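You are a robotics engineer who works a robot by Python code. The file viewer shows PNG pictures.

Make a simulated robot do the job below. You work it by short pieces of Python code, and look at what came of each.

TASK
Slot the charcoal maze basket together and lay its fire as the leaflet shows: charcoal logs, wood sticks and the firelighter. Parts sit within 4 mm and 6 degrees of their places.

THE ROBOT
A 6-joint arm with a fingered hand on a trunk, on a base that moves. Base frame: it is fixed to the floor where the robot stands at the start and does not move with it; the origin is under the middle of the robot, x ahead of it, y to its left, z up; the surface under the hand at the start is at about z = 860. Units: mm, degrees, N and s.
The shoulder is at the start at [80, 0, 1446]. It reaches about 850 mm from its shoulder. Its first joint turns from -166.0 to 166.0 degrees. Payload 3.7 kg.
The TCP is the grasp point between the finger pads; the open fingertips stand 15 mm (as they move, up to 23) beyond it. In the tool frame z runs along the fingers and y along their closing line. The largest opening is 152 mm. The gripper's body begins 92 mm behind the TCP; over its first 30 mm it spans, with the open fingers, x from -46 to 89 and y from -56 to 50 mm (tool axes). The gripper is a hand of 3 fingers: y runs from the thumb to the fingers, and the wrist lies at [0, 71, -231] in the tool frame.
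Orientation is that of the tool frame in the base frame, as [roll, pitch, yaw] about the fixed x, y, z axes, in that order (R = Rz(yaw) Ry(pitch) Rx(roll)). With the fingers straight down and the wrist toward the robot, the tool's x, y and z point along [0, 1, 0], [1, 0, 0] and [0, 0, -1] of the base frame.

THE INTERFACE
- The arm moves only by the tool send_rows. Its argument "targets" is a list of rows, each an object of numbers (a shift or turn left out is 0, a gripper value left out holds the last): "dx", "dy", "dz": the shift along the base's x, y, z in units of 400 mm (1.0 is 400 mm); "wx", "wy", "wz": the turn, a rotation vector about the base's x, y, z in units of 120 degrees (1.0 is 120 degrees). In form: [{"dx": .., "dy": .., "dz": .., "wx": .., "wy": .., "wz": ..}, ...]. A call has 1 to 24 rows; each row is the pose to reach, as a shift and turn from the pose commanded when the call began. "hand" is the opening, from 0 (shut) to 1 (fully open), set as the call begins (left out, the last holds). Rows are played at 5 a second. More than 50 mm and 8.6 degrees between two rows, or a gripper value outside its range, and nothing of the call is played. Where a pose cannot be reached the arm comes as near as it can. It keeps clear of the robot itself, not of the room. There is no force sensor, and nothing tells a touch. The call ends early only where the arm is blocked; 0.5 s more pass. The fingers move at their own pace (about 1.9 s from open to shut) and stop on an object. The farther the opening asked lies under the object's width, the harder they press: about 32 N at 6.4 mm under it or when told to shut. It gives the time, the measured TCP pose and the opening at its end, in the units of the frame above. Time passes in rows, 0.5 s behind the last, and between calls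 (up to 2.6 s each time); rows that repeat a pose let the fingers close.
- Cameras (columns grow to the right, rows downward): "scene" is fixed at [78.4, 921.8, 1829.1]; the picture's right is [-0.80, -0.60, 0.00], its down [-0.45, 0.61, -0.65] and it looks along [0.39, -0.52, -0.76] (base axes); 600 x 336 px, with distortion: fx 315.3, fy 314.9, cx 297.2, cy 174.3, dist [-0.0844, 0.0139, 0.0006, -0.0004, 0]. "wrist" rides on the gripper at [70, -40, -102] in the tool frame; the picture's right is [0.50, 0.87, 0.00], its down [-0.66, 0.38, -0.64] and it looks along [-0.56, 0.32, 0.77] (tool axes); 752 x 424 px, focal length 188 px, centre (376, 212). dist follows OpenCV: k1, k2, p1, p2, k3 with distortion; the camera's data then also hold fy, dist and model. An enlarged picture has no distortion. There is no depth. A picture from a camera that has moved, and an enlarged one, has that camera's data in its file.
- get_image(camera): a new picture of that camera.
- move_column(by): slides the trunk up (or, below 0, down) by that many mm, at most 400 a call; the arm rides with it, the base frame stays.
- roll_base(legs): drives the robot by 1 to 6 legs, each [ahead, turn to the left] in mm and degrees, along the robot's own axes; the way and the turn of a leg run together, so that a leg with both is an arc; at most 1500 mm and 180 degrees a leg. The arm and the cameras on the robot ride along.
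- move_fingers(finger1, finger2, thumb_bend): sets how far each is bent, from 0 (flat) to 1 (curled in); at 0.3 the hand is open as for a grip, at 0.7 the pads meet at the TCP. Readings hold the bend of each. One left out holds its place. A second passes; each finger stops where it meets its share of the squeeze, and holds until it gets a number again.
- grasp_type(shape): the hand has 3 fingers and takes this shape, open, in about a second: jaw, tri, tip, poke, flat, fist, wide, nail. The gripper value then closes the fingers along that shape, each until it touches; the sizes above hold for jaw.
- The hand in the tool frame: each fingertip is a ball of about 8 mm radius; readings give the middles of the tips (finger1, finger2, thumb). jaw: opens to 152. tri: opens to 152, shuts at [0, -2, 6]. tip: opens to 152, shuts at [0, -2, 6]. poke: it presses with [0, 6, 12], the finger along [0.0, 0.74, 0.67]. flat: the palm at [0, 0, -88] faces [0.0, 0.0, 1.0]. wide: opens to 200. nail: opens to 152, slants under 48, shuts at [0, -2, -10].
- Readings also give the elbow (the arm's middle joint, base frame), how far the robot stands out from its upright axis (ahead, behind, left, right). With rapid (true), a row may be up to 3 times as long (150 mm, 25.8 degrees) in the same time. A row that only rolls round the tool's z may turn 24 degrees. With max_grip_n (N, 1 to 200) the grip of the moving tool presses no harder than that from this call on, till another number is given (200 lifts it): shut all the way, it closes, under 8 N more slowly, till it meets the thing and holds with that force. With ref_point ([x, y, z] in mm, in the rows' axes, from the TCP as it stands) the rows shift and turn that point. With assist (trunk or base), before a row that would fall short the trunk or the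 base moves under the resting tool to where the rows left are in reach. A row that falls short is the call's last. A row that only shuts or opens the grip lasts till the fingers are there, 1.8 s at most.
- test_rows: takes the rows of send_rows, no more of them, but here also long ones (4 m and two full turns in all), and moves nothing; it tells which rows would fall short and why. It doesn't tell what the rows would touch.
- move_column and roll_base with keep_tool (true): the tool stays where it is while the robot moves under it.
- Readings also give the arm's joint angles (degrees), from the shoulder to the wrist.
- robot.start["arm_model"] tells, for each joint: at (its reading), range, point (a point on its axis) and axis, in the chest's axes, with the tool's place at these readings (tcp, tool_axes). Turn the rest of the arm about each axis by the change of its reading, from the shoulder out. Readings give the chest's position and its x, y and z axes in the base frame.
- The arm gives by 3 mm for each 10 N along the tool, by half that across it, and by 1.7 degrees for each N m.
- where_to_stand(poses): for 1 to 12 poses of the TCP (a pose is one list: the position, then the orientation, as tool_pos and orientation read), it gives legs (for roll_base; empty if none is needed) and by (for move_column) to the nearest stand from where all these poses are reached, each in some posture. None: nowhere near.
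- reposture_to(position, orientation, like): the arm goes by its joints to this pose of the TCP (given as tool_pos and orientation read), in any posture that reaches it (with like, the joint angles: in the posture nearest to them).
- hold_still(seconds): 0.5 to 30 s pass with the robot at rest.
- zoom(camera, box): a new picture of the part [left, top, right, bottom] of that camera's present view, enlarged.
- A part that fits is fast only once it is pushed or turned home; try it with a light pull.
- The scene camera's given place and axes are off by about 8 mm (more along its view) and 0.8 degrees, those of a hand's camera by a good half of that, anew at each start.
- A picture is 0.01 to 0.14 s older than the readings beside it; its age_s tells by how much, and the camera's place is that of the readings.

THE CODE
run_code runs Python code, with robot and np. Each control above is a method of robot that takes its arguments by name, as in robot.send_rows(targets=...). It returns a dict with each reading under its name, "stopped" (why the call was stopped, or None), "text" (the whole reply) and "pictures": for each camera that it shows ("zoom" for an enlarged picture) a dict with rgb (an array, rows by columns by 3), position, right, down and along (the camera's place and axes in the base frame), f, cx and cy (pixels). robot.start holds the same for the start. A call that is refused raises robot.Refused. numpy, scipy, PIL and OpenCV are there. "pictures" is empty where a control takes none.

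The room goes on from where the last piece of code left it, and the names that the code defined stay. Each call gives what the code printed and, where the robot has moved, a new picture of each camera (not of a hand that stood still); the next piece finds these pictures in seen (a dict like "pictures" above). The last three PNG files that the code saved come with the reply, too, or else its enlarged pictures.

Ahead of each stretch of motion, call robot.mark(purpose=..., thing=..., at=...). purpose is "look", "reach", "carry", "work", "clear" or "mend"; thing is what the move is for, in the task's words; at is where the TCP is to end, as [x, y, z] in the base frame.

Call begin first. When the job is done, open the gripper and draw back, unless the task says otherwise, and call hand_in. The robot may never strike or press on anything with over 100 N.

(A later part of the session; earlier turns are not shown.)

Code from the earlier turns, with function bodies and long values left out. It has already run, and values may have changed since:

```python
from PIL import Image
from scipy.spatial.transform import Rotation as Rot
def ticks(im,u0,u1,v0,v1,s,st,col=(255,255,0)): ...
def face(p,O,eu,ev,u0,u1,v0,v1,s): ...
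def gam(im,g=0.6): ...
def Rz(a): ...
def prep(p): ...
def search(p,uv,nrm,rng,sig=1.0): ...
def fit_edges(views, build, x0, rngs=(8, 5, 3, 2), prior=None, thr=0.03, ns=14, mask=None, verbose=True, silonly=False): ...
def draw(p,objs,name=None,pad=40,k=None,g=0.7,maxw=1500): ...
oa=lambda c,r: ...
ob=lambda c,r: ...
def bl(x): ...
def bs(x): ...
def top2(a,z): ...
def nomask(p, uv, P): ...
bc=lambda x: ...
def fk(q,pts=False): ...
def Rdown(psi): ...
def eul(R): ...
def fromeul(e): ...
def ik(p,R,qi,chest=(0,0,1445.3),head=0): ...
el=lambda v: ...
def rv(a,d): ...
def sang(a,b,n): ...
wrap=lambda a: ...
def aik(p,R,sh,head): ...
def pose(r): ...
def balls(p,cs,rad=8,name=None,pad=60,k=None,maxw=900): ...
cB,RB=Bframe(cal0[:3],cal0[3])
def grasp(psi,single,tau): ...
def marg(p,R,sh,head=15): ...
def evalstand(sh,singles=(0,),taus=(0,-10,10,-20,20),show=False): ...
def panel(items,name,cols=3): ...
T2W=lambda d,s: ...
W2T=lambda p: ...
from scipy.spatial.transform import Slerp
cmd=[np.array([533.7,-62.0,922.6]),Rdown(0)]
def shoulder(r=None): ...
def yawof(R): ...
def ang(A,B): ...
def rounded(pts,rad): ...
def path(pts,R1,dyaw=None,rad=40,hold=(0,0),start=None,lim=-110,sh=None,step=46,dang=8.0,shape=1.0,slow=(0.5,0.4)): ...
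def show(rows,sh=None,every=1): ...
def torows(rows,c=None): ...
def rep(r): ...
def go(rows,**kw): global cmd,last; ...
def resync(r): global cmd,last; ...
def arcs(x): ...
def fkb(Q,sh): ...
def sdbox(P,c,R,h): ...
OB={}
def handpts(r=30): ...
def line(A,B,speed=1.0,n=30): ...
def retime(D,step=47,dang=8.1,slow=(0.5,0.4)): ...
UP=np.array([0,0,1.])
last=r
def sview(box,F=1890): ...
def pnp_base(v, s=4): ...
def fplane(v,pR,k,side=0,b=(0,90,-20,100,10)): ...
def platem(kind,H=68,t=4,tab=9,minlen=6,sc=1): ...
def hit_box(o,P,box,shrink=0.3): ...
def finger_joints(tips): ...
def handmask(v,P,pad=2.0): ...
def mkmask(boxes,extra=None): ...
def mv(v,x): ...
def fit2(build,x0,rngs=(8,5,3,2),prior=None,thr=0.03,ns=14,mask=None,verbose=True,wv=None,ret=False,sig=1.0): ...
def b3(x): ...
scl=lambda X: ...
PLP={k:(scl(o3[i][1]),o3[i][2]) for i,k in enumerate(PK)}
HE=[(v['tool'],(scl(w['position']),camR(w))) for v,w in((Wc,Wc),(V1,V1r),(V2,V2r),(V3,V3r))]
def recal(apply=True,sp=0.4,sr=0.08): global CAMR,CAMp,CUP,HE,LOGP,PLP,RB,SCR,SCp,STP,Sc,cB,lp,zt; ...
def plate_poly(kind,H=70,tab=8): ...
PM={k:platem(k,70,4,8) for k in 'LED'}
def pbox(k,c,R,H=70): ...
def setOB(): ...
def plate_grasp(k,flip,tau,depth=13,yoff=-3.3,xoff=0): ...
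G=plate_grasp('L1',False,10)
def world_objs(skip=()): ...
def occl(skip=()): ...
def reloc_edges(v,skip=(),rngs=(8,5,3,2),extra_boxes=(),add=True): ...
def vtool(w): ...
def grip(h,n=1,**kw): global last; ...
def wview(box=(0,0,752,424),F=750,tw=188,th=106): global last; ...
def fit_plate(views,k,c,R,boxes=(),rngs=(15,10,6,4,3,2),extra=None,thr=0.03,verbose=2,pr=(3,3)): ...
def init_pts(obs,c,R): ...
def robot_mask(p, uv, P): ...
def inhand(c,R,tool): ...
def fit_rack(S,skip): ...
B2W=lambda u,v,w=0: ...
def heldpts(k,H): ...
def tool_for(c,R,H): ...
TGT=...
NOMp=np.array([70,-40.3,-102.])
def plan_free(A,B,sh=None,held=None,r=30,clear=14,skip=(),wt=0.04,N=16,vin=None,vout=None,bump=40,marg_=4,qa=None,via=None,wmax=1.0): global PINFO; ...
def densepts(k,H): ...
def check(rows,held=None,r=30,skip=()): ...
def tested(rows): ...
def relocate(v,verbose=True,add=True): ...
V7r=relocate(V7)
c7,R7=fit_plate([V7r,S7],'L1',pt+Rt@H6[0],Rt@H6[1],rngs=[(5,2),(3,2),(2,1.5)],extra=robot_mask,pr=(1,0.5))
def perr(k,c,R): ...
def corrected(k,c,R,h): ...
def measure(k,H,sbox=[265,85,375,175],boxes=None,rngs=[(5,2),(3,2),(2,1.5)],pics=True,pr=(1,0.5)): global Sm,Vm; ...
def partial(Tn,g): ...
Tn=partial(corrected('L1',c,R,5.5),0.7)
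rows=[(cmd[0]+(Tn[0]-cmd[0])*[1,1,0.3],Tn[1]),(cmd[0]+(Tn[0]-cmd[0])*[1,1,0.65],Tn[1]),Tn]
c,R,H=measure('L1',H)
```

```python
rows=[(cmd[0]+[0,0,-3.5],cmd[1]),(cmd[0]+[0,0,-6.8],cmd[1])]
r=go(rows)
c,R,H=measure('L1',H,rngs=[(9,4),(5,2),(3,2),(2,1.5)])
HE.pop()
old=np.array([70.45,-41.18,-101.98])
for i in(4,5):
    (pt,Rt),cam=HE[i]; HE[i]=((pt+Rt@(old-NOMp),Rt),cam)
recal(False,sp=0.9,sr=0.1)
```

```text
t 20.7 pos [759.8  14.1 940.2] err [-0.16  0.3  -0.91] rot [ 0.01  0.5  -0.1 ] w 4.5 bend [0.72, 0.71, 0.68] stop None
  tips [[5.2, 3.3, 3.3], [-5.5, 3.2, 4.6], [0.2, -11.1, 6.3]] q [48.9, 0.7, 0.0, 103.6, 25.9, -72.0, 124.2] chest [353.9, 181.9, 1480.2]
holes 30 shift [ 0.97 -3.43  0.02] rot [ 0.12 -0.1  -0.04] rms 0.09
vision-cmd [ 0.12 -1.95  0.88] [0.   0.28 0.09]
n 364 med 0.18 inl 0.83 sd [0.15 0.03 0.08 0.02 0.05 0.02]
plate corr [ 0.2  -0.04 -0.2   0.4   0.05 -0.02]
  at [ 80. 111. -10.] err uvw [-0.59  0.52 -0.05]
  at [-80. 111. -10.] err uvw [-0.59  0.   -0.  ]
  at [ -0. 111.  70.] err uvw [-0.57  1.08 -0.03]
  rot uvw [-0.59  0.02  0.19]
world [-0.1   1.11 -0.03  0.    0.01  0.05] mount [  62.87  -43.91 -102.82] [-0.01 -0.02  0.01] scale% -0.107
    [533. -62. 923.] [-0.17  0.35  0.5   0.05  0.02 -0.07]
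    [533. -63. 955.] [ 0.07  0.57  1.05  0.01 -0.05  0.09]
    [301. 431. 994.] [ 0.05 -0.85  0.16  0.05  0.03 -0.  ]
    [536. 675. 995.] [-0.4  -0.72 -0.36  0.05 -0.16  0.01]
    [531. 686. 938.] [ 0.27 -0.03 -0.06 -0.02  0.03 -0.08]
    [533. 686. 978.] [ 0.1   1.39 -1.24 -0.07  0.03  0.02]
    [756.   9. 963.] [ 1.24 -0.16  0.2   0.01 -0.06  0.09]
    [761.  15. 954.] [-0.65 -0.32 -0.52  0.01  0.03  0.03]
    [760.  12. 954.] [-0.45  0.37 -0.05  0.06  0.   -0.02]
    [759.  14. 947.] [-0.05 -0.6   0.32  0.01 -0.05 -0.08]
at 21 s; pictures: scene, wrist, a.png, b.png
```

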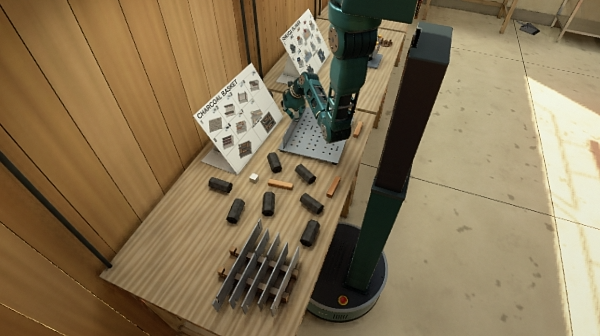

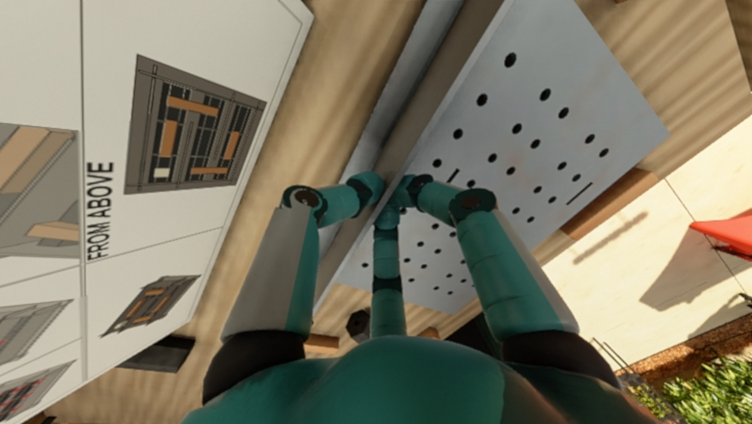

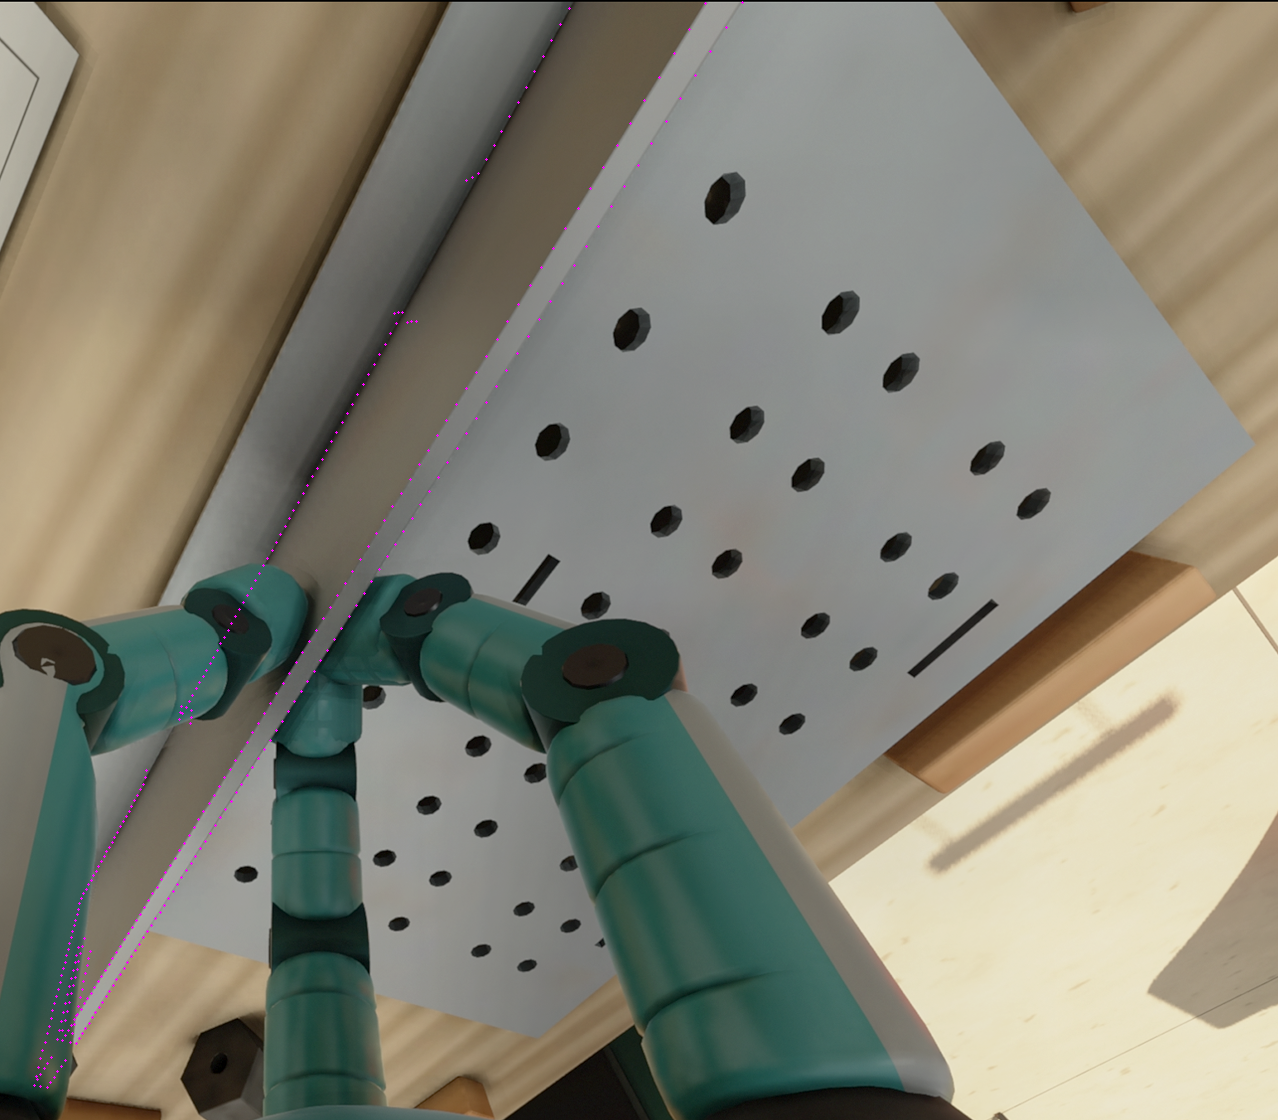

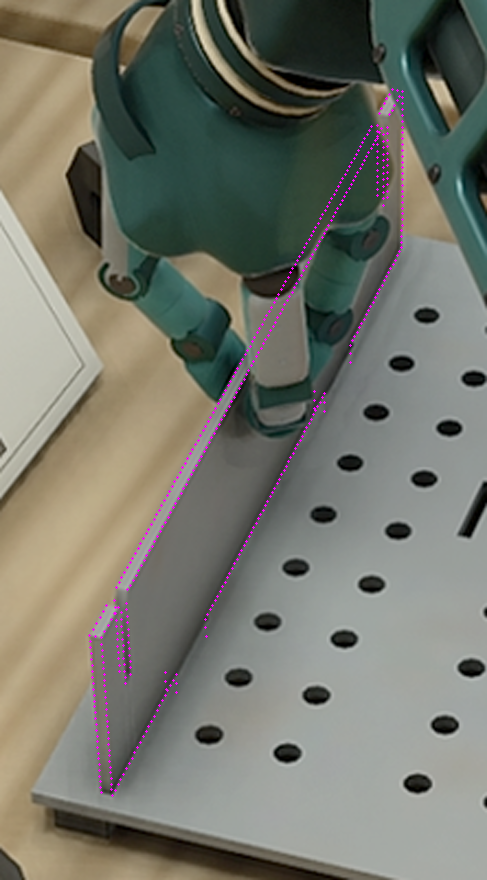

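```python
PLP['L1']=TGT['L1']; recal(True,sp=0.9,sr=0.1)
def setT():
    global TGT
    TGT={'L1':(B2W(0,111,70),RB@Rz(180)),'L2':(B2W(0,-111,70),RB@Rz(180)),'E1':(B2W(-137.5,0,70),RB@Rz(90)),'E2':(B2W(137.5,0,70),RB@Rz(-90)),'D1':(B2W(-51.3,37,70),RB),'D2':(B2W(51.3,-37,70),RB@Rz(180))}
setT(); setOB()
def release(w,up,thing,**kw):
    T=(cmd[0]+[0,0,up],cmd[1]); robot.mark(purpose='clear',thing=thing,at=T[0].tolist())
    rows=[(cmd[0].copy(),cmd[1])]+retime(line(cmd,T,0.4),slow=(0.2,0.4)); return go(rows,hand=w/152,**kw)
r=release(25,34,'first long wall')
def standing(ks,sbox=[265,85,375,175]):
    global Vm,Sm
    V=wview((0,0,752,370)); Sm=sview(sbox); Vm=relocate(V); pt,Rt=vtool(Vm); print('vision-cmd',pt-cmd[0])
    for k in ks:
        bx=[pbox(j,*PLP[j]) for j in PLP if j!=k]+[OB['base']]
        c,R=fit_plate([Vm,Sm],k,*PLP[k],boxes=bx,rngs=[(14,4),(8,3),(4,2),(2,1.5)],extra=robot_mask,pr=(1,1),verbose=1); perr(k,c,R); PLP[k]=(c,R)
    o=[(PM[k[0]],*PLP[k]) for k in ks]; draw(Vm,o,'a.png',maxw=1300); draw(Sm,o,'b.png',maxw=1000)
standing(['L1'])
```

```text
world [-0.04  0.86 -0.48  0.    0.01  0.05] mount [  63.06  -44.   -102.54] [-0.01 -0.02  0.01] scale% -0.0
    [533. -62. 923.] [-0.19 -0.07  0.48  0.04  0.02 -0.07]
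    [533. -63. 955.] [ 0.04  0.15  1.07  0.01 -0.05  0.09]
    [301. 431. 994.] [-0.23 -0.8   0.19  0.05  0.03 -0.  ]
    [536. 675. 995.] [-0.38 -0.4  -0.32  0.05 -0.16  0.01]
    [531. 686. 938.] [ 0.29  0.31 -0.09 -0.02  0.03 -0.08]
    [533. 686. 978.] [ 0.12  1.73 -1.23 -0.07  0.03  0.02]
    [756.   9. 963.] [ 1.3  -0.22  0.2   0.01 -0.06  0.09]
    [761.  15. 954.] [-0.58 -0.38 -0.54  0.01  0.04  0.03]
    [760.  12. 954.] [-0.38  0.32 -0.07  0.06  0.   -0.02]
    [759.  14. 947.] [ 0.01 -0.65  0.3   0.02 -0.05 -0.08]
t 22.8 pos [758.5  12.9 976.3] err [-1.46 -0.9   1.19] rot [-0.06  0.37 -0.08] w 26.4 bend [0.64, 0.63, 0.63] stop None
  tips [[17.2, 9.9, 6.4], [-18.4, 9.9, 5.4], [0.8, -21.2, 6.5]] q [49.1, 1.6, 0.0, 110.1, 25.2, -78.7, 127.3] chest [353.3, 181.0, 1477.9]
holes 30 shift [-1.07  0.99  0.7 ] rot [ 0.1  -0.02 -0.06] rms 0.09
vision-cmd [-1.54 -0.83  1.61]
n 453 med 0.17 inl 0.87 sd 
plate corr [ 0.62 -0.25  0.11 -0.13 -0.04  0.16]
  at [ 80. 111. -10.] err uvw [-0.68  0.65  0.05]
  at [-80. 111. -10.] err uvw [-0.68  0.21  0.17]
  at [ -0. 111.  70.] err uvw [-0.62  0.25  0.11]
  rot uvw [0.13 0.04 0.16]
at 23 s; pictures: scene, wrist, a.png, b.png
```

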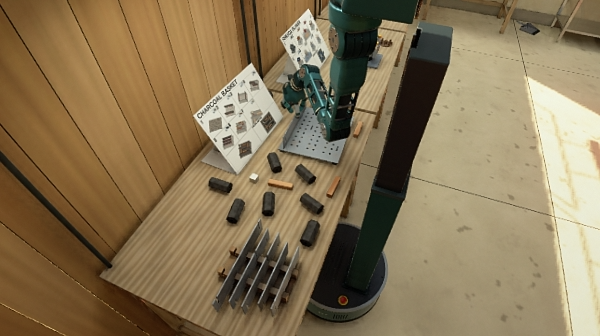

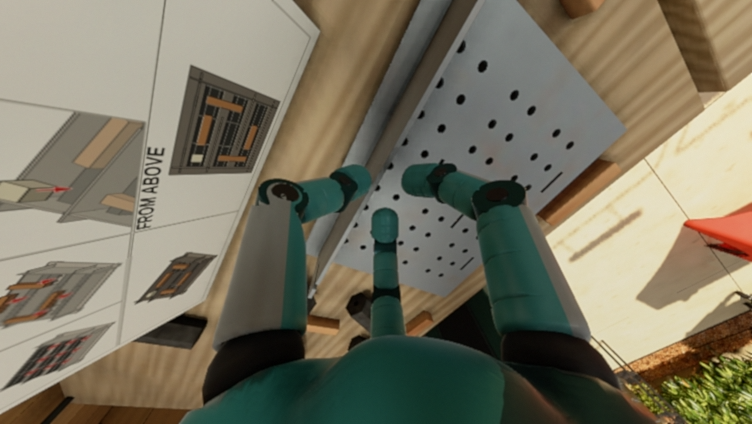

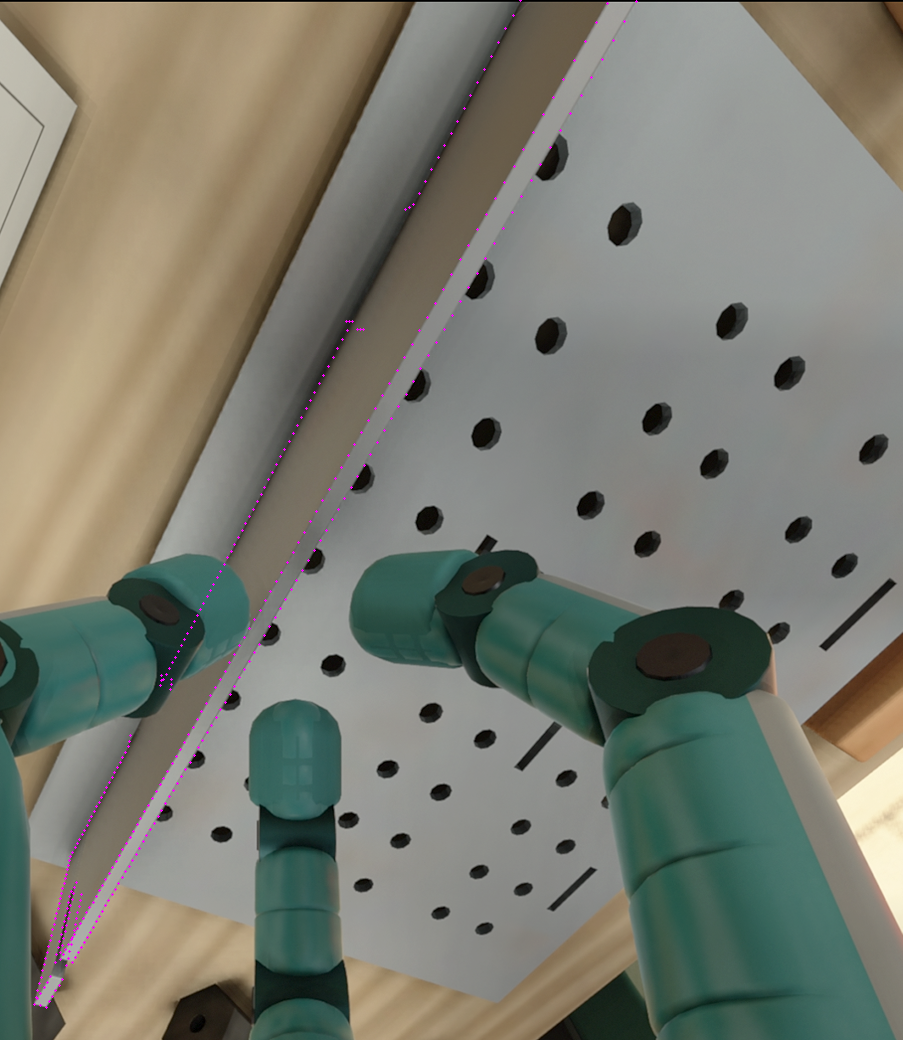

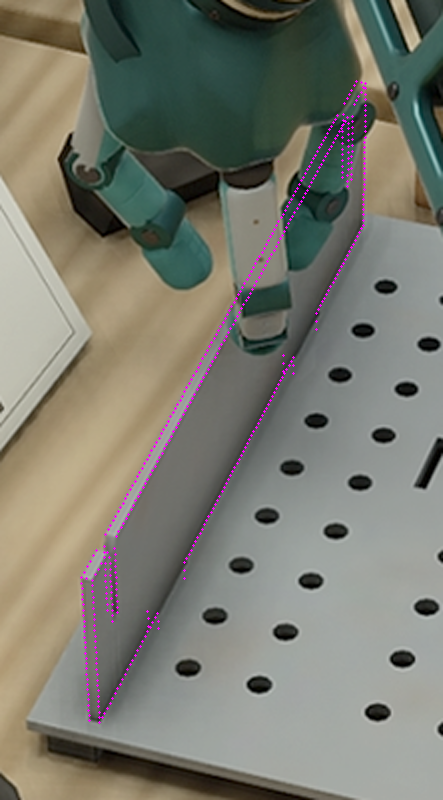

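```python
setOB()
def to_plate(k,flip,tau,thing,N=20):
    global G
    G=plate_grasp(k,flip,tau,yoff=-4.2); Gu=(G[0]+[0,0,30],G[1])
    robot.mark(purpose='reach',thing=thing,at=G[0].tolist())
    D=plan_free(cmd,Gu,r=21,clear=22,vin=-UP,N=N,bump=15)
    rows=retime(D,slow=(0.5,0.45),dang=8.4); print(len(rows)); check(rows,r=21); return rows
rows=to_plate('L2',False,10,'second long wall'); show(rows,every=3); tested(rows)
assert len(rows)<=24 and PINFO['clear']>5 and PINFO['jm']>1
r=go(rows)
placed=['L1']
def rackview():
    V=wview((0,0,752,370)); Vr=reloc_edges(V,skip=tuple(placed),rngs=(10,6,4,3,2)); pt,Rt=vtool(Vr); e=pt-cmd[0]
    print('vision-cmd',e,np.degrees(Rot.from_matrix(Rt@cmd[1].T).as_rotvec())); draw(Vr,world_objs(tuple(placed)),'a.png',maxw=1300); return e
e=rackview()
```

```text
free: {'len': 728.7, 'rot': 178.0, 'tilt': 10.5, 'clear': 5.6, 'ends': 5.6, 'mid': 22.5, 'jm': 8.0}
23
clear: 7L1 13L1 19L1 23L1 22L1 23L1 36L1 65log3 64log3 66log3 72log2 65log2 61log2 61log2 53L2 37L2 31L2 26L2 23L2 22L2 18L2 9L2 6L2
0 [752.  37. 980.] T [ 328. -159.] yaw -158 tilt 10 (array([ 47.,  -1., 114.,  27., -81., 125.]), 33)
3 [721. 139. 992.] T [324. -52.] yaw -134 tilt 10 (array([ 36.,  -9., 126.,  32., -90., 117.]), 21)
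6 [695. 238. 990.] T [324.  50.] yaw -110 tilt 10 (array([ 19., -14., 129.,  35., -93., 111.]), 18)
9 [664. 333. 987.] T [319. 149.] yaw -86 tilt 9 (array([ -2., -13., 128.,  37., -95., 108.]), 19)
12 [628. 427. 985.] T [308. 250.] yaw -61 tilt 10 (array([-21.,  -7., 122.,  39., -97., 105.]), 18)
15 [584. 522. 986.] T [290. 353.] yaw -37 tilt 10 (array([ -38.,    3.,  110.,   41., -101.,   99.]), 14)
18 [533. 614. 989.] T [266. 456.] yaw -13 tilt 10 (array([ -51.,   17.,   92.,   43., -104.,   88.]), 11)
21 [495. 676. 975.] T [245. 525.] yaw 10 tilt 10 (array([ -58.,   31.,   66.,   41., -106.,   67.]), 9)
22 [494. 677. 969.] T [245. 526.] yaw 15 tilt 10 (array([ -58.,   33.,   62.,   40., -107.,   62.]), 8)
t 27.8 pos [497.8 675.7 968.9] err [ 3.36 -1.68 -0.08] rot [-0.14 -0.24 -0.02] w 26.4 bend [0.64, 0.63, 0.63] stop None
  tips [[17.2, 9.9, 6.4], [-18.4, 9.9, 5.4], [0.8, -21.2, 6.5]] q [-57.7, 32.0, 0.0, 63.4, 39.7, -107.5, 62.2] chest [353.3, 181.2, 1477.9]
n 543 med 0.33 inl 0.9 sd 
cam corr [ 0.89  0.73 -0.49 -0.16  0.02  0.05]
vision-cmd [ 1.74 -2.53  1.02] [ 0.11 -0.32 -0.05]
at 28 s; pictures: scene, wrist, a.png
```

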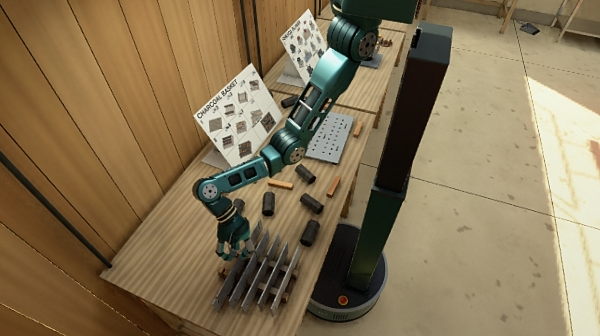

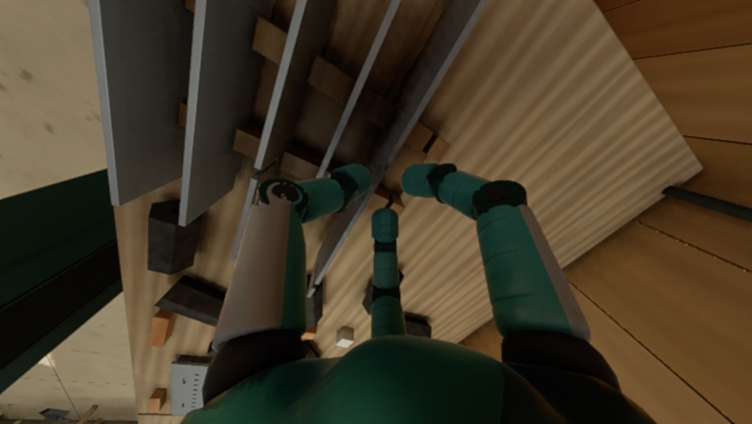

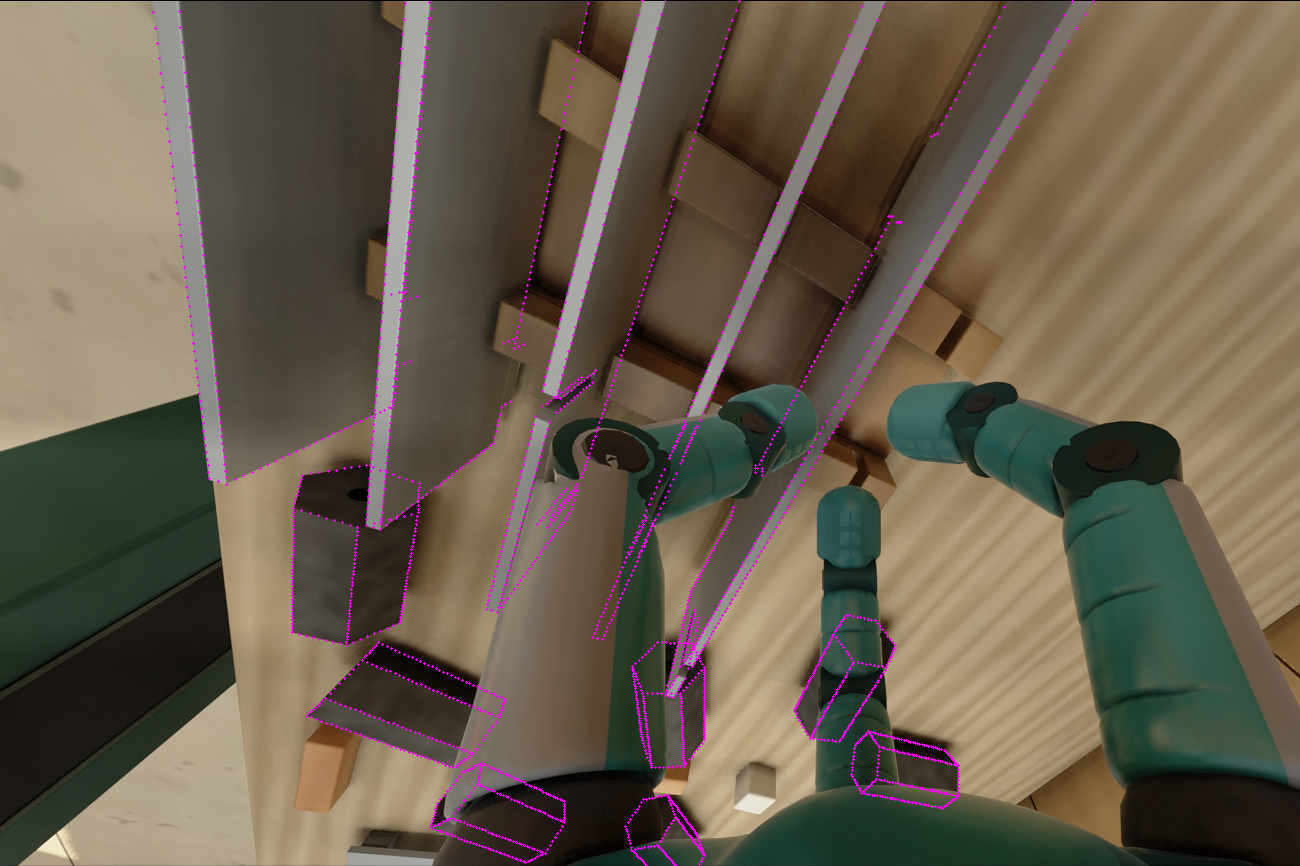

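```python
def take_plate(k,e,thing,up=38):
    global H
    Gc=(G[0]-0.6*e,G[1]); mid=(Gc[0]+[0,0,20],Gc[1])
    go(retime(line(cmd,mid,0.3)+line(mid,Gc,0.3),slow=(0.2,0.15)))
    grip(0.0)
    robot.mark(purpose='carry',thing=thing,at=(TGT[k][0]-[0,0,8]).tolist())
    H0=inhand(*PLP[k],G); go(retime(line(cmd,(cmd[0]+[0,0,up],cmd[1]),0.3),slow=(0.12,0.25)))
    V=wview((0,0,752,370)); S=sview([180,190,310,325]); sk=tuple(placed)+(k,)
    Vr=reloc_edges(V,skip=sk,extra_boxes=[pbox(k,PLP[k][0]+[0,0,up],PLP[k][1])],rngs=(10,6,4,3,2)); pt,Rt=vtool(Vr); print('vision-cmd',pt-cmd[0])
    c,R=fit_plate([Vr,S],k,PLP[k][0]+[0,0,up],PLP[k][1],boxes=occl(sk),rngs=[(22,7),(14,5),(8,3),(4,2),(2,1.5)],extra=robot_mask,pr=(1.5,1.5))
    H=inhand(c,R,(pt,Rt)); print('in hand',H[0]); draw(Vr,[(PM[k[0]],c,R)],'a.png',maxw=1200); draw(S,[(PM[k[0]],c,R)],'b.png',maxw=1000)
take_plate('L2',e,'second long wall')
```

```text
t 28.7 pos [493.2 677.5 938.3] err [-0.2  -1.4  -0.07] rot [-0.12 -0.34 -0.14] w 26.4 bend [0.64, 0.63, 0.63] stop None
  tips [[17.2, 9.9, 6.4], [-18.4, 9.9, 5.4], [0.8, -21.2, 6.5]] q [-58.2, 33.2, 0.0, 54.4, 38.6, -101.1, 57.7] chest [353.3, 181.4, 1477.9]
t 30.2 pos [493.3 677.4 938. ] err [-0.1  -1.5  -0.37] rot [-0.02 -0.31 -0.14] w 4.8 bend [0.71, 0.71, 0.68] stop None
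  tips [[6.3, 2.8, 4.3], [-6.9, 3.2, 4.6], [0.1, -12.0, 6.0]] q [-58.2, 33.1, 0.0, 54.5, 38.6, -101.1, 57.7] chest [353.0, 182.7, 1478.0]
t 31.5 pos [492.1 679.4 975.2] err [-1.3   0.5  -1.17] rot [-0.12 -0.34 -0.14] w 5.0 bend [0.72, 0.71, 0.68] stop None
  tips [[4.7, 3.4, 3.8], [-5.2, 2.4, 4.4], [0.0, -11.4, 5.8]] q [-58.4, 32.1, 0.0, 64.6, 40.1, -108.0, 63.7] chest [354.0, 182.7, 1479.6]
n 429 med 0.37 inl 0.87 sd 
cam corr [ 0.4   0.84 -0.8  -0.04 -0.05 -0.03]
vision-cmd [-2.33 -1.02 -0.95]
n 360 med 0.5 inl 0.71 sd [0.06 0.07 0.19 0.03 0.05 0.01]
plate corr [ 0.47 -1.94 -4.84 -1.91  1.8   0.41]
in hand [-0.12 -2.98 -3.9 ]
at 31 s; pictures: scene, wrist, a.png, b.png
```

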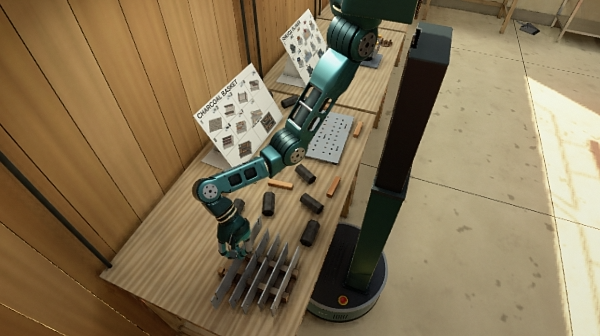

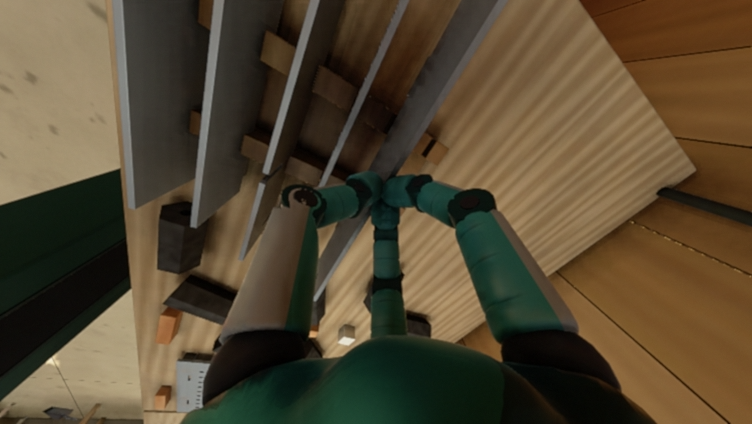

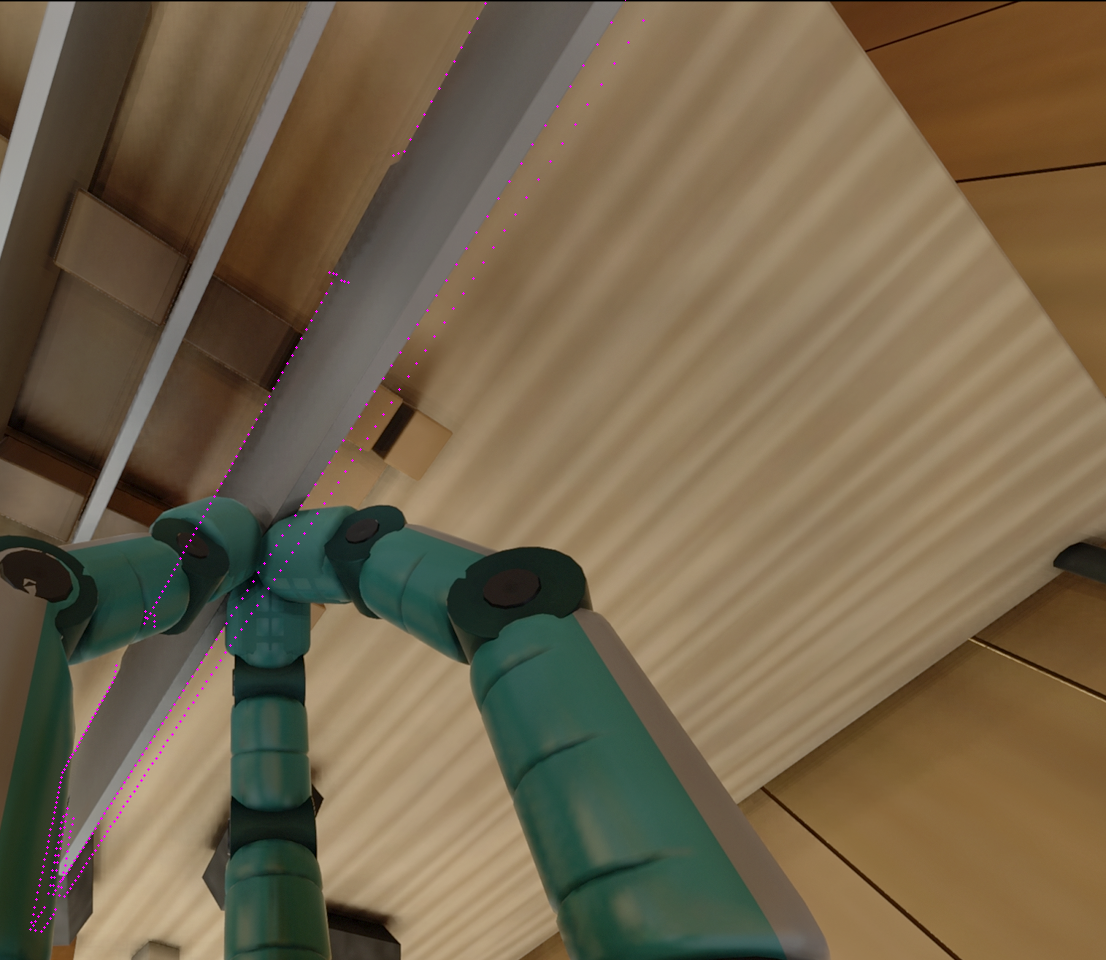

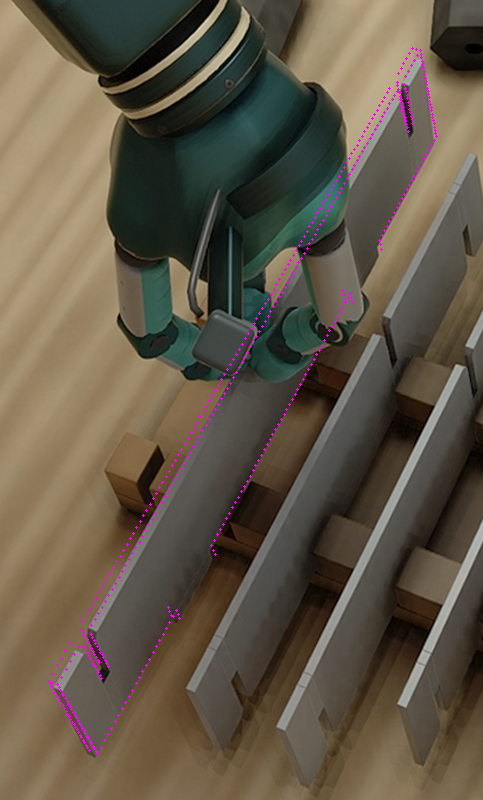

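```python
print(last['time'], cmd[0])
V=wview((0,0,752,370)); S=sview([180,190,310,325]); sk=('L1','L2')
Vr=reloc_edges(V,skip=sk,extra_boxes=[pbox('L2',PLP['L2'][0]+[0,0,30],PLP['L2'][1])],rngs=(10,6,4,3,2),add=False); pt,Rt=vtool(Vr); print('vision-cmd',pt-cmd[0])
for dz in (30,26):
    c,R=fit_plate([Vr,S],'L2',PLP['L2'][0]+[-2,0,dz],PLP['L2'][1],boxes=occl(sk),rngs=[(14,5),(10,4),(8,3),(4,2),(2,1.5)],extra=robot_mask,pr=(2,2))
    print('in hand',inhand(c,R,(pt,Rt))[0],'lift',PLP['L2'][1].T@(c-PLP['L2'][0]),np.degrees(Rot.from_matrix(PLP['L2'][1].T@R).as_rotvec()))
draw(Vr,[(PM['L'],c,R)],'a.png',maxw=1400); draw(S,[(PM['L'],c,R)],'b.png',maxw=1400)
```

```text
31.5 [493.4  678.9  976.37]
n 432 med 0.37 inl 0.88 sd 
cam corr [ 0.42  0.77 -0.8  -0.04 -0.04 -0.03]
vision-cmd [-2.32 -1.08 -0.95]
n 360 med 0.48 inl 0.71 sd [0.05 0.07 0.18 0.03 0.05 0.02]
plate corr [ 1.46  0.72  1.15 -2.15  1.71  0.37]
in hand [-0.87 -2.26 -2.  ] lift [ 0.93 -1.21 31.15] [-2.15  1.71  0.37]
n 456 med 0.31 inl 0.72 sd [0.04 0.05 0.14 0.03 0.03 0.01]
plate corr [ 0.27 -1.59  0.8   0.55  1.83  0.39]
in hand [-0.46 -4.6   2.48] lift [-0.26 -3.52 26.8 ] [0.55 1.83 0.39]
at 31 s; pictures: a.png, b.png
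```

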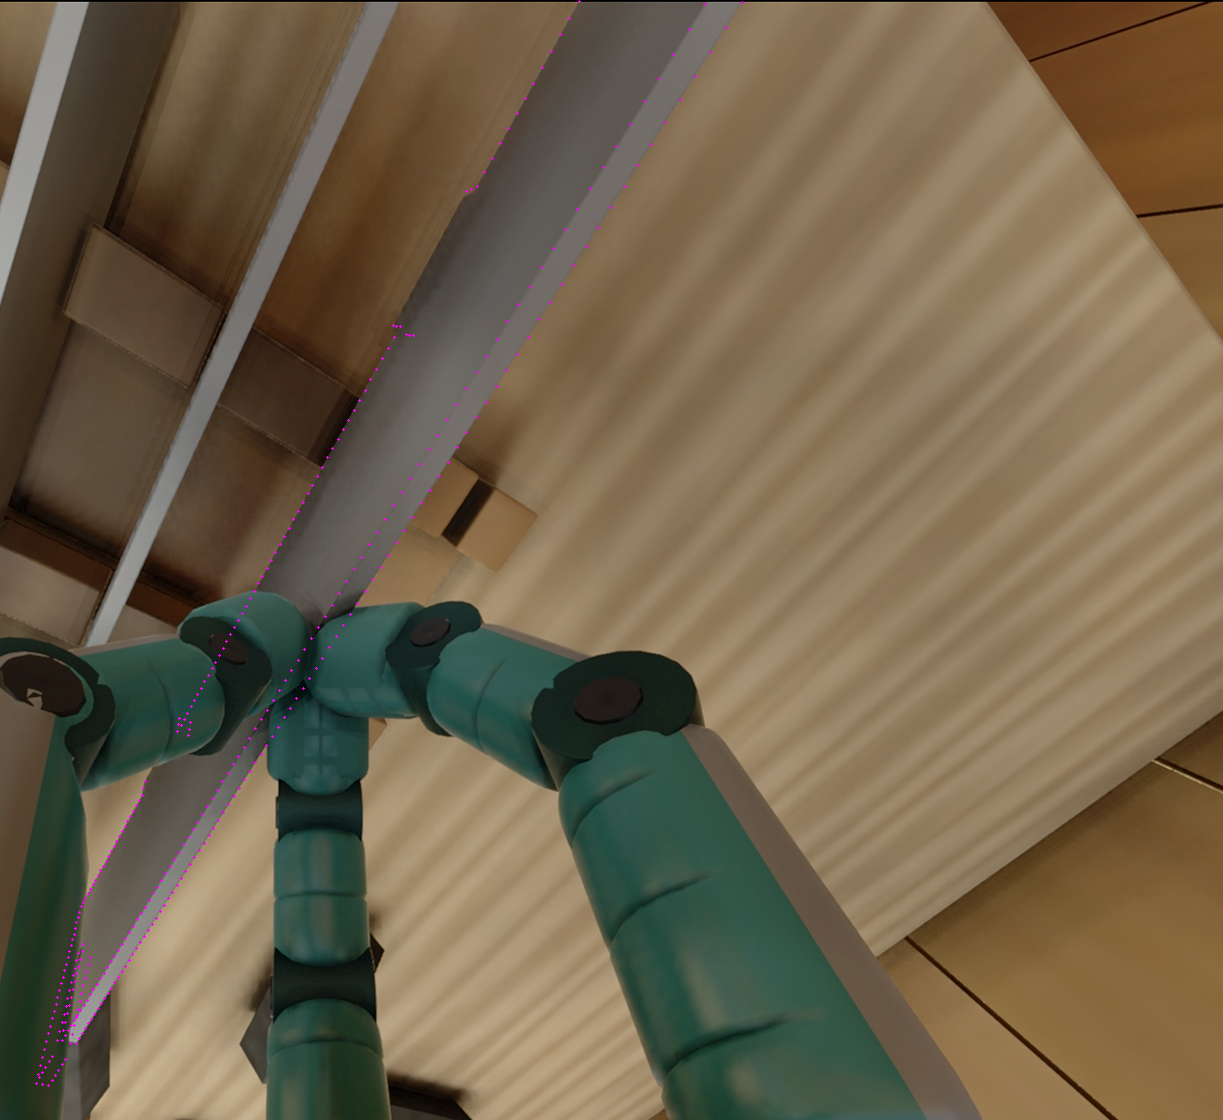

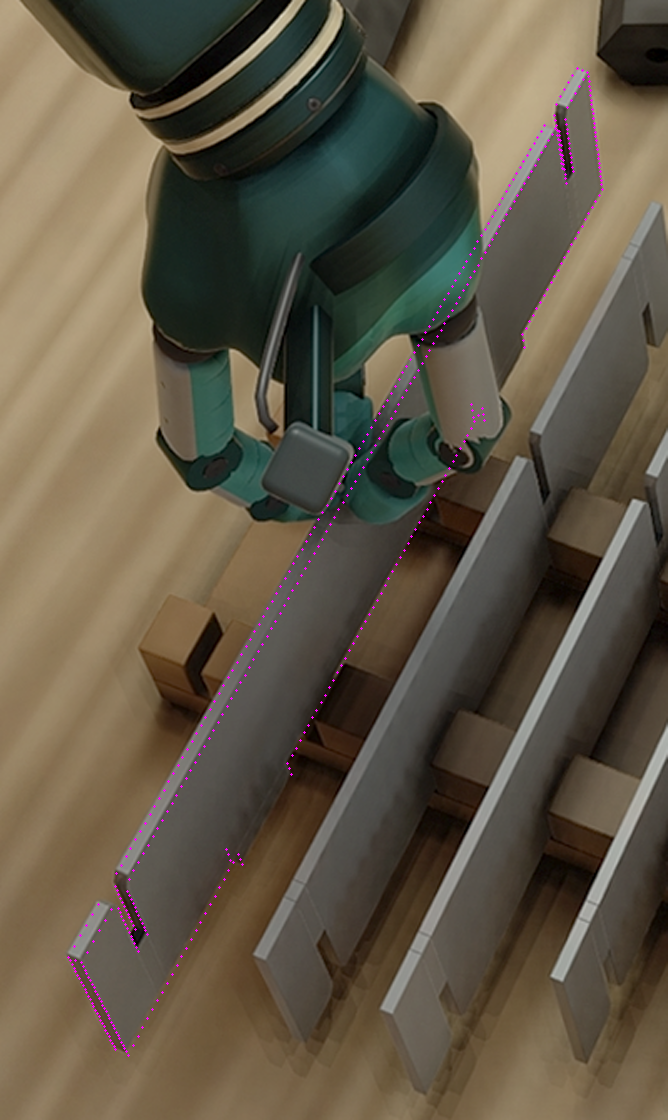

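```python
H=inhand(c,R,(pt,Rt)); cL2,RL2=c,R
c0,Rk=PLP['L2']; b=(-70,70,-30,70,6); rows_=[]
for z in(893,896,899):
    O=np.r_[c0[:2],z]
    rows_.append(np.hstack([ticks(gam(face(v,O,Rk[:,0],Rk[:,1],*b)),*b,10) for v in(Vr,S)]))
Image.fromarray(np.vstack(rows_)).save('a.png')
```

```text
at 31 s; pictures: a.png
```

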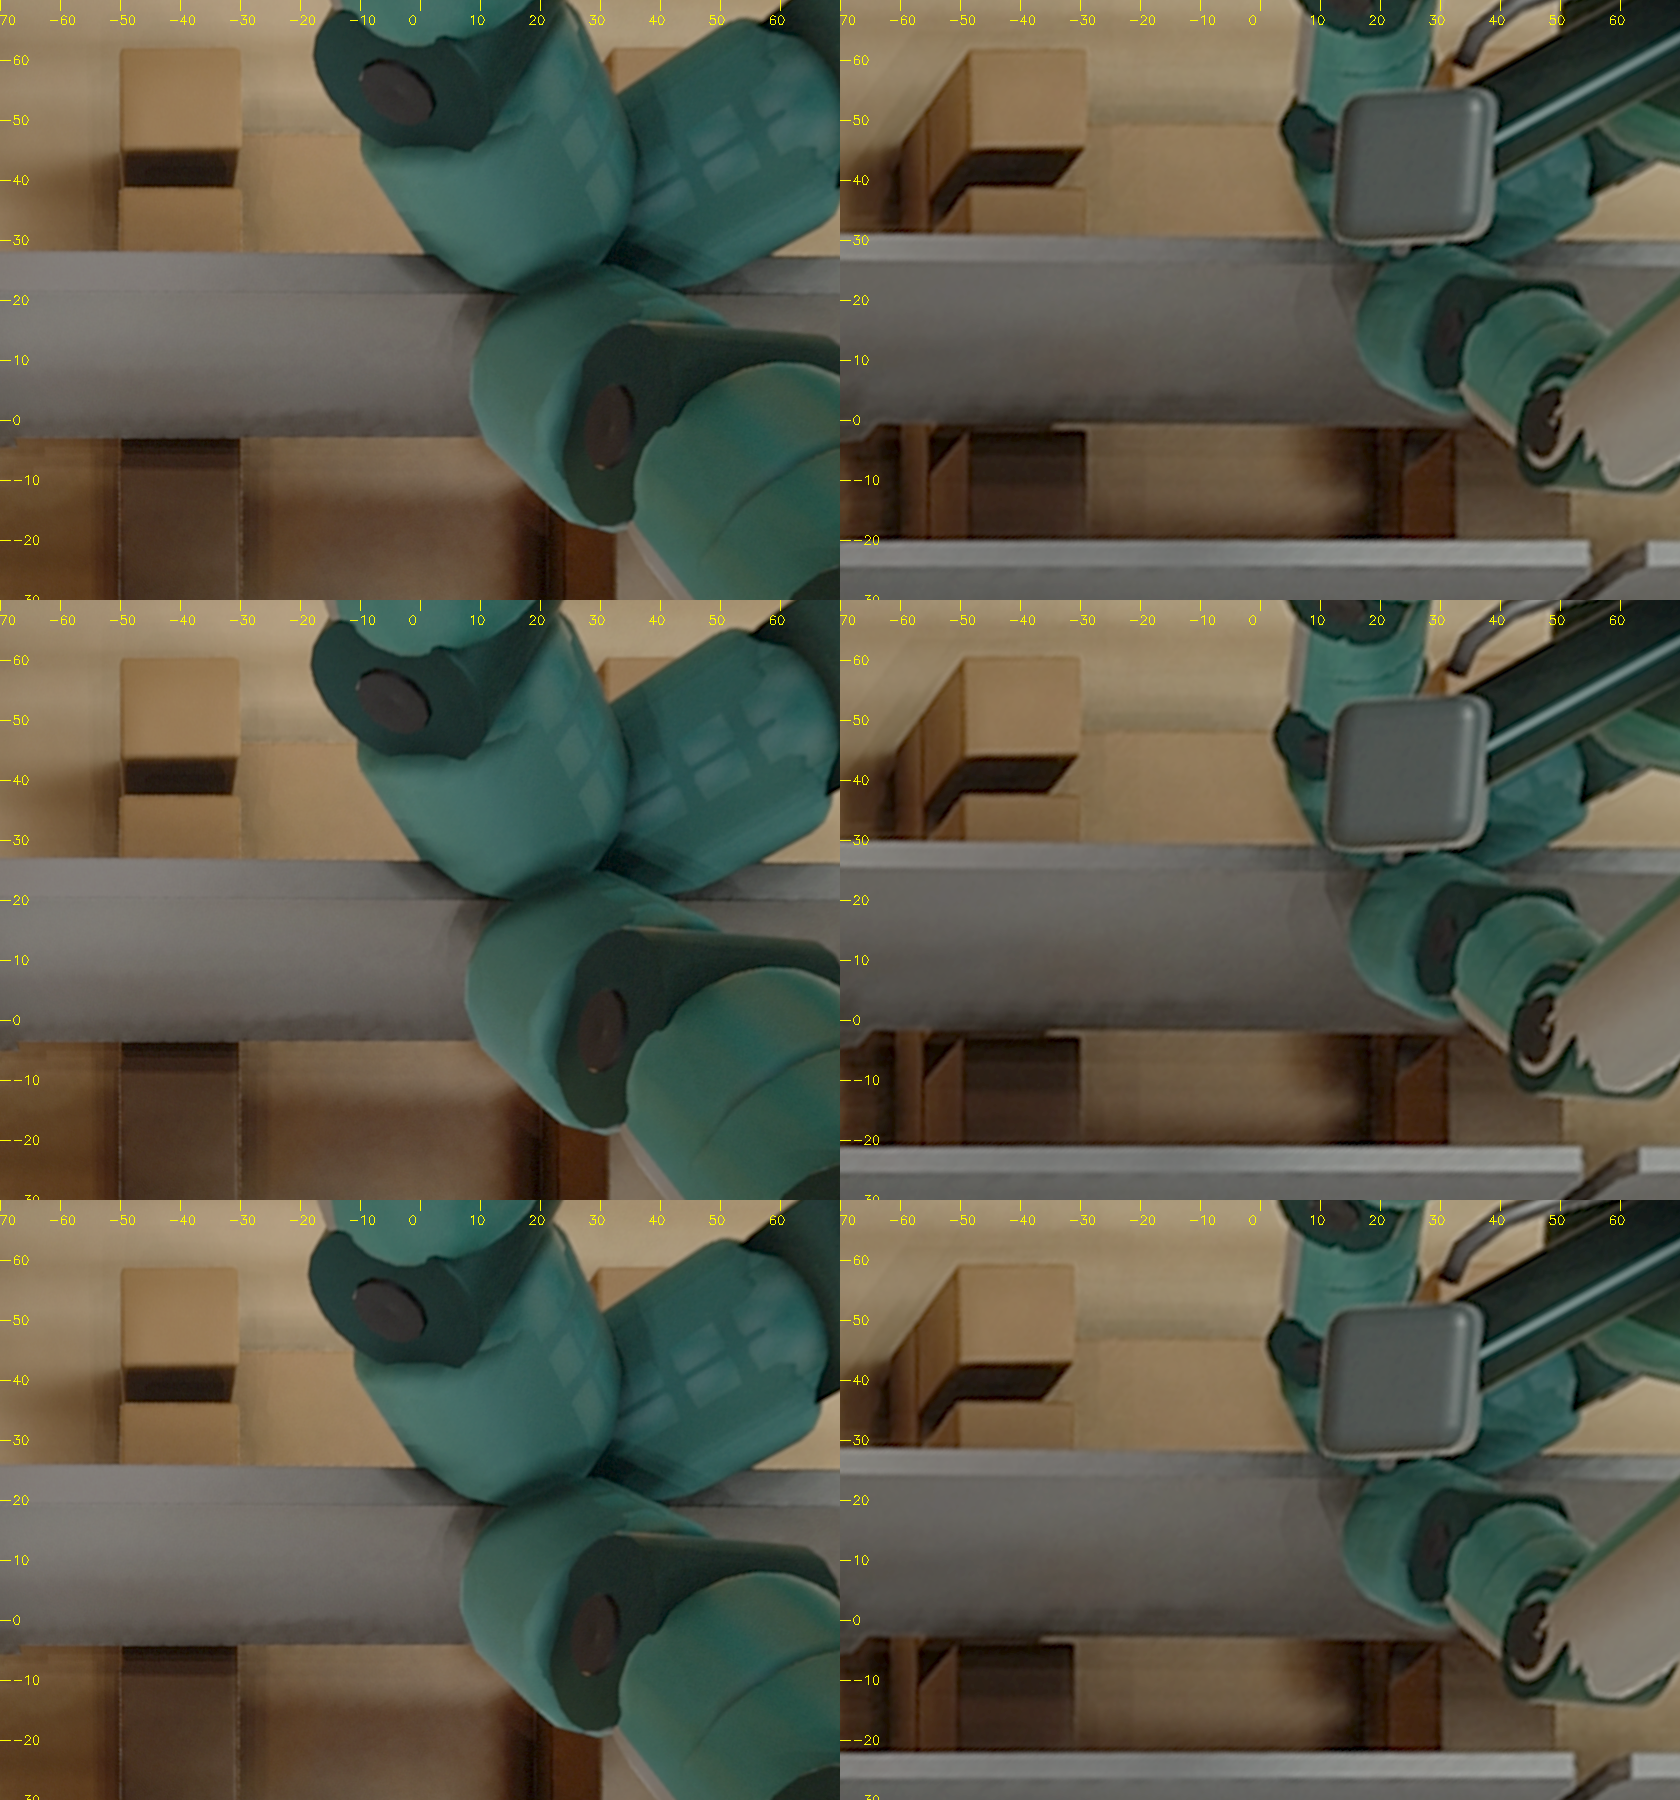

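```python
TGT['L2r']=(c0+Rk@[0,-7.5,20.0],Rk)
Tn=corrected('L2r',cL2,RL2,-1.2); print(Tn[0]-cmd[0],ang(Tn[1],cmd[1]))
robot.mark(purpose='mend',thing='second long wall, deeper grip after it slid',at=Tn[0].tolist())
mid=(np.r_[Tn[0][:2],cmd[0][2]-2],Tn[1])
r=go([partial(mid,0.55),mid,((mid[0]+Tn[0])/2,Tn[1]),Tn])
def rackmeas(k,c,R,rngs=[(14,5),(8,3),(4,2),(2,1.5)],pr=(2,2),pics=True):
    global Vr,S
    V=wview((0,0,752,370)); S=sview([180,190,310,325]); sk=tuple(placed)+(k,)
    Vr=reloc_edges(V,skip=sk,extra_boxes=[pbox(k,c,R)],rngs=(10,6,4,3,2),add=False); pt,Rt=vtool(Vr); print('vision-cmd',pt-cmd[0],np.degrees(Rot.from_matrix(Rt@cmd[1].T).as_rotvec()))
    c,R=fit_plate([Vr,S],k,c,R,boxes=occl(sk),rngs=rngs,extra=robot_mask,pr=pr,verbose=1); Hh=inhand(c,R,(pt,Rt))
    print('in hand',Hh[0],'from slot',PLP[k][1].T@(c-PLP[k][0]),np.degrees(Rot.from_matrix(PLP[k][1].T@R).as_rotvec()))
    if pics: draw(Vr,[(PM[k[0]],c,R)],'a.png',maxw=1100); draw(S,[(PM[k[0]],c,R)],'b.png',maxw=1000)
    return c,R,Hh
c,R,H=rackmeas('L2',*TGT['L2r'])
```

```text
[-3.76 -1.2  -8.08] 1.9532372220251764
t 32.5 pos [489.4 678.8 972.1] err [-0.24  1.1   3.81] rot [0.31 0.13 0.2 ] w 5.0 bend [0.72, 0.71, 0.68] stop None
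  tips [[4.7, 3.4, 3.8], [-5.2, 2.4, 4.4], [0.0, -11.4, 5.8]] q [-58.8, 33.7, 0.0, 60.6, 39.9, -107.1, 63.5] chest [353.2, 182.1, 1479.3]
n 450 med 0.33 inl 0.86 sd 
cam corr [ 0.32 -0.73 -0.62 -0.12  0.06 -0.02]
vision-cmd [-1.1   0.77  2.56] [0.4  0.02 0.19]
n 457 med 0.23 inl 0.96 sd 
plate corr [-0.54  1.86  1.96 -0.45  0.05  0.23]
in hand [-1.43 -4.39  2.67] from slot [-0.54 -5.64 21.96] [-0.45  0.05  0.23]
at 33 s; pictures: scene, wrist, a.png, b.png
```

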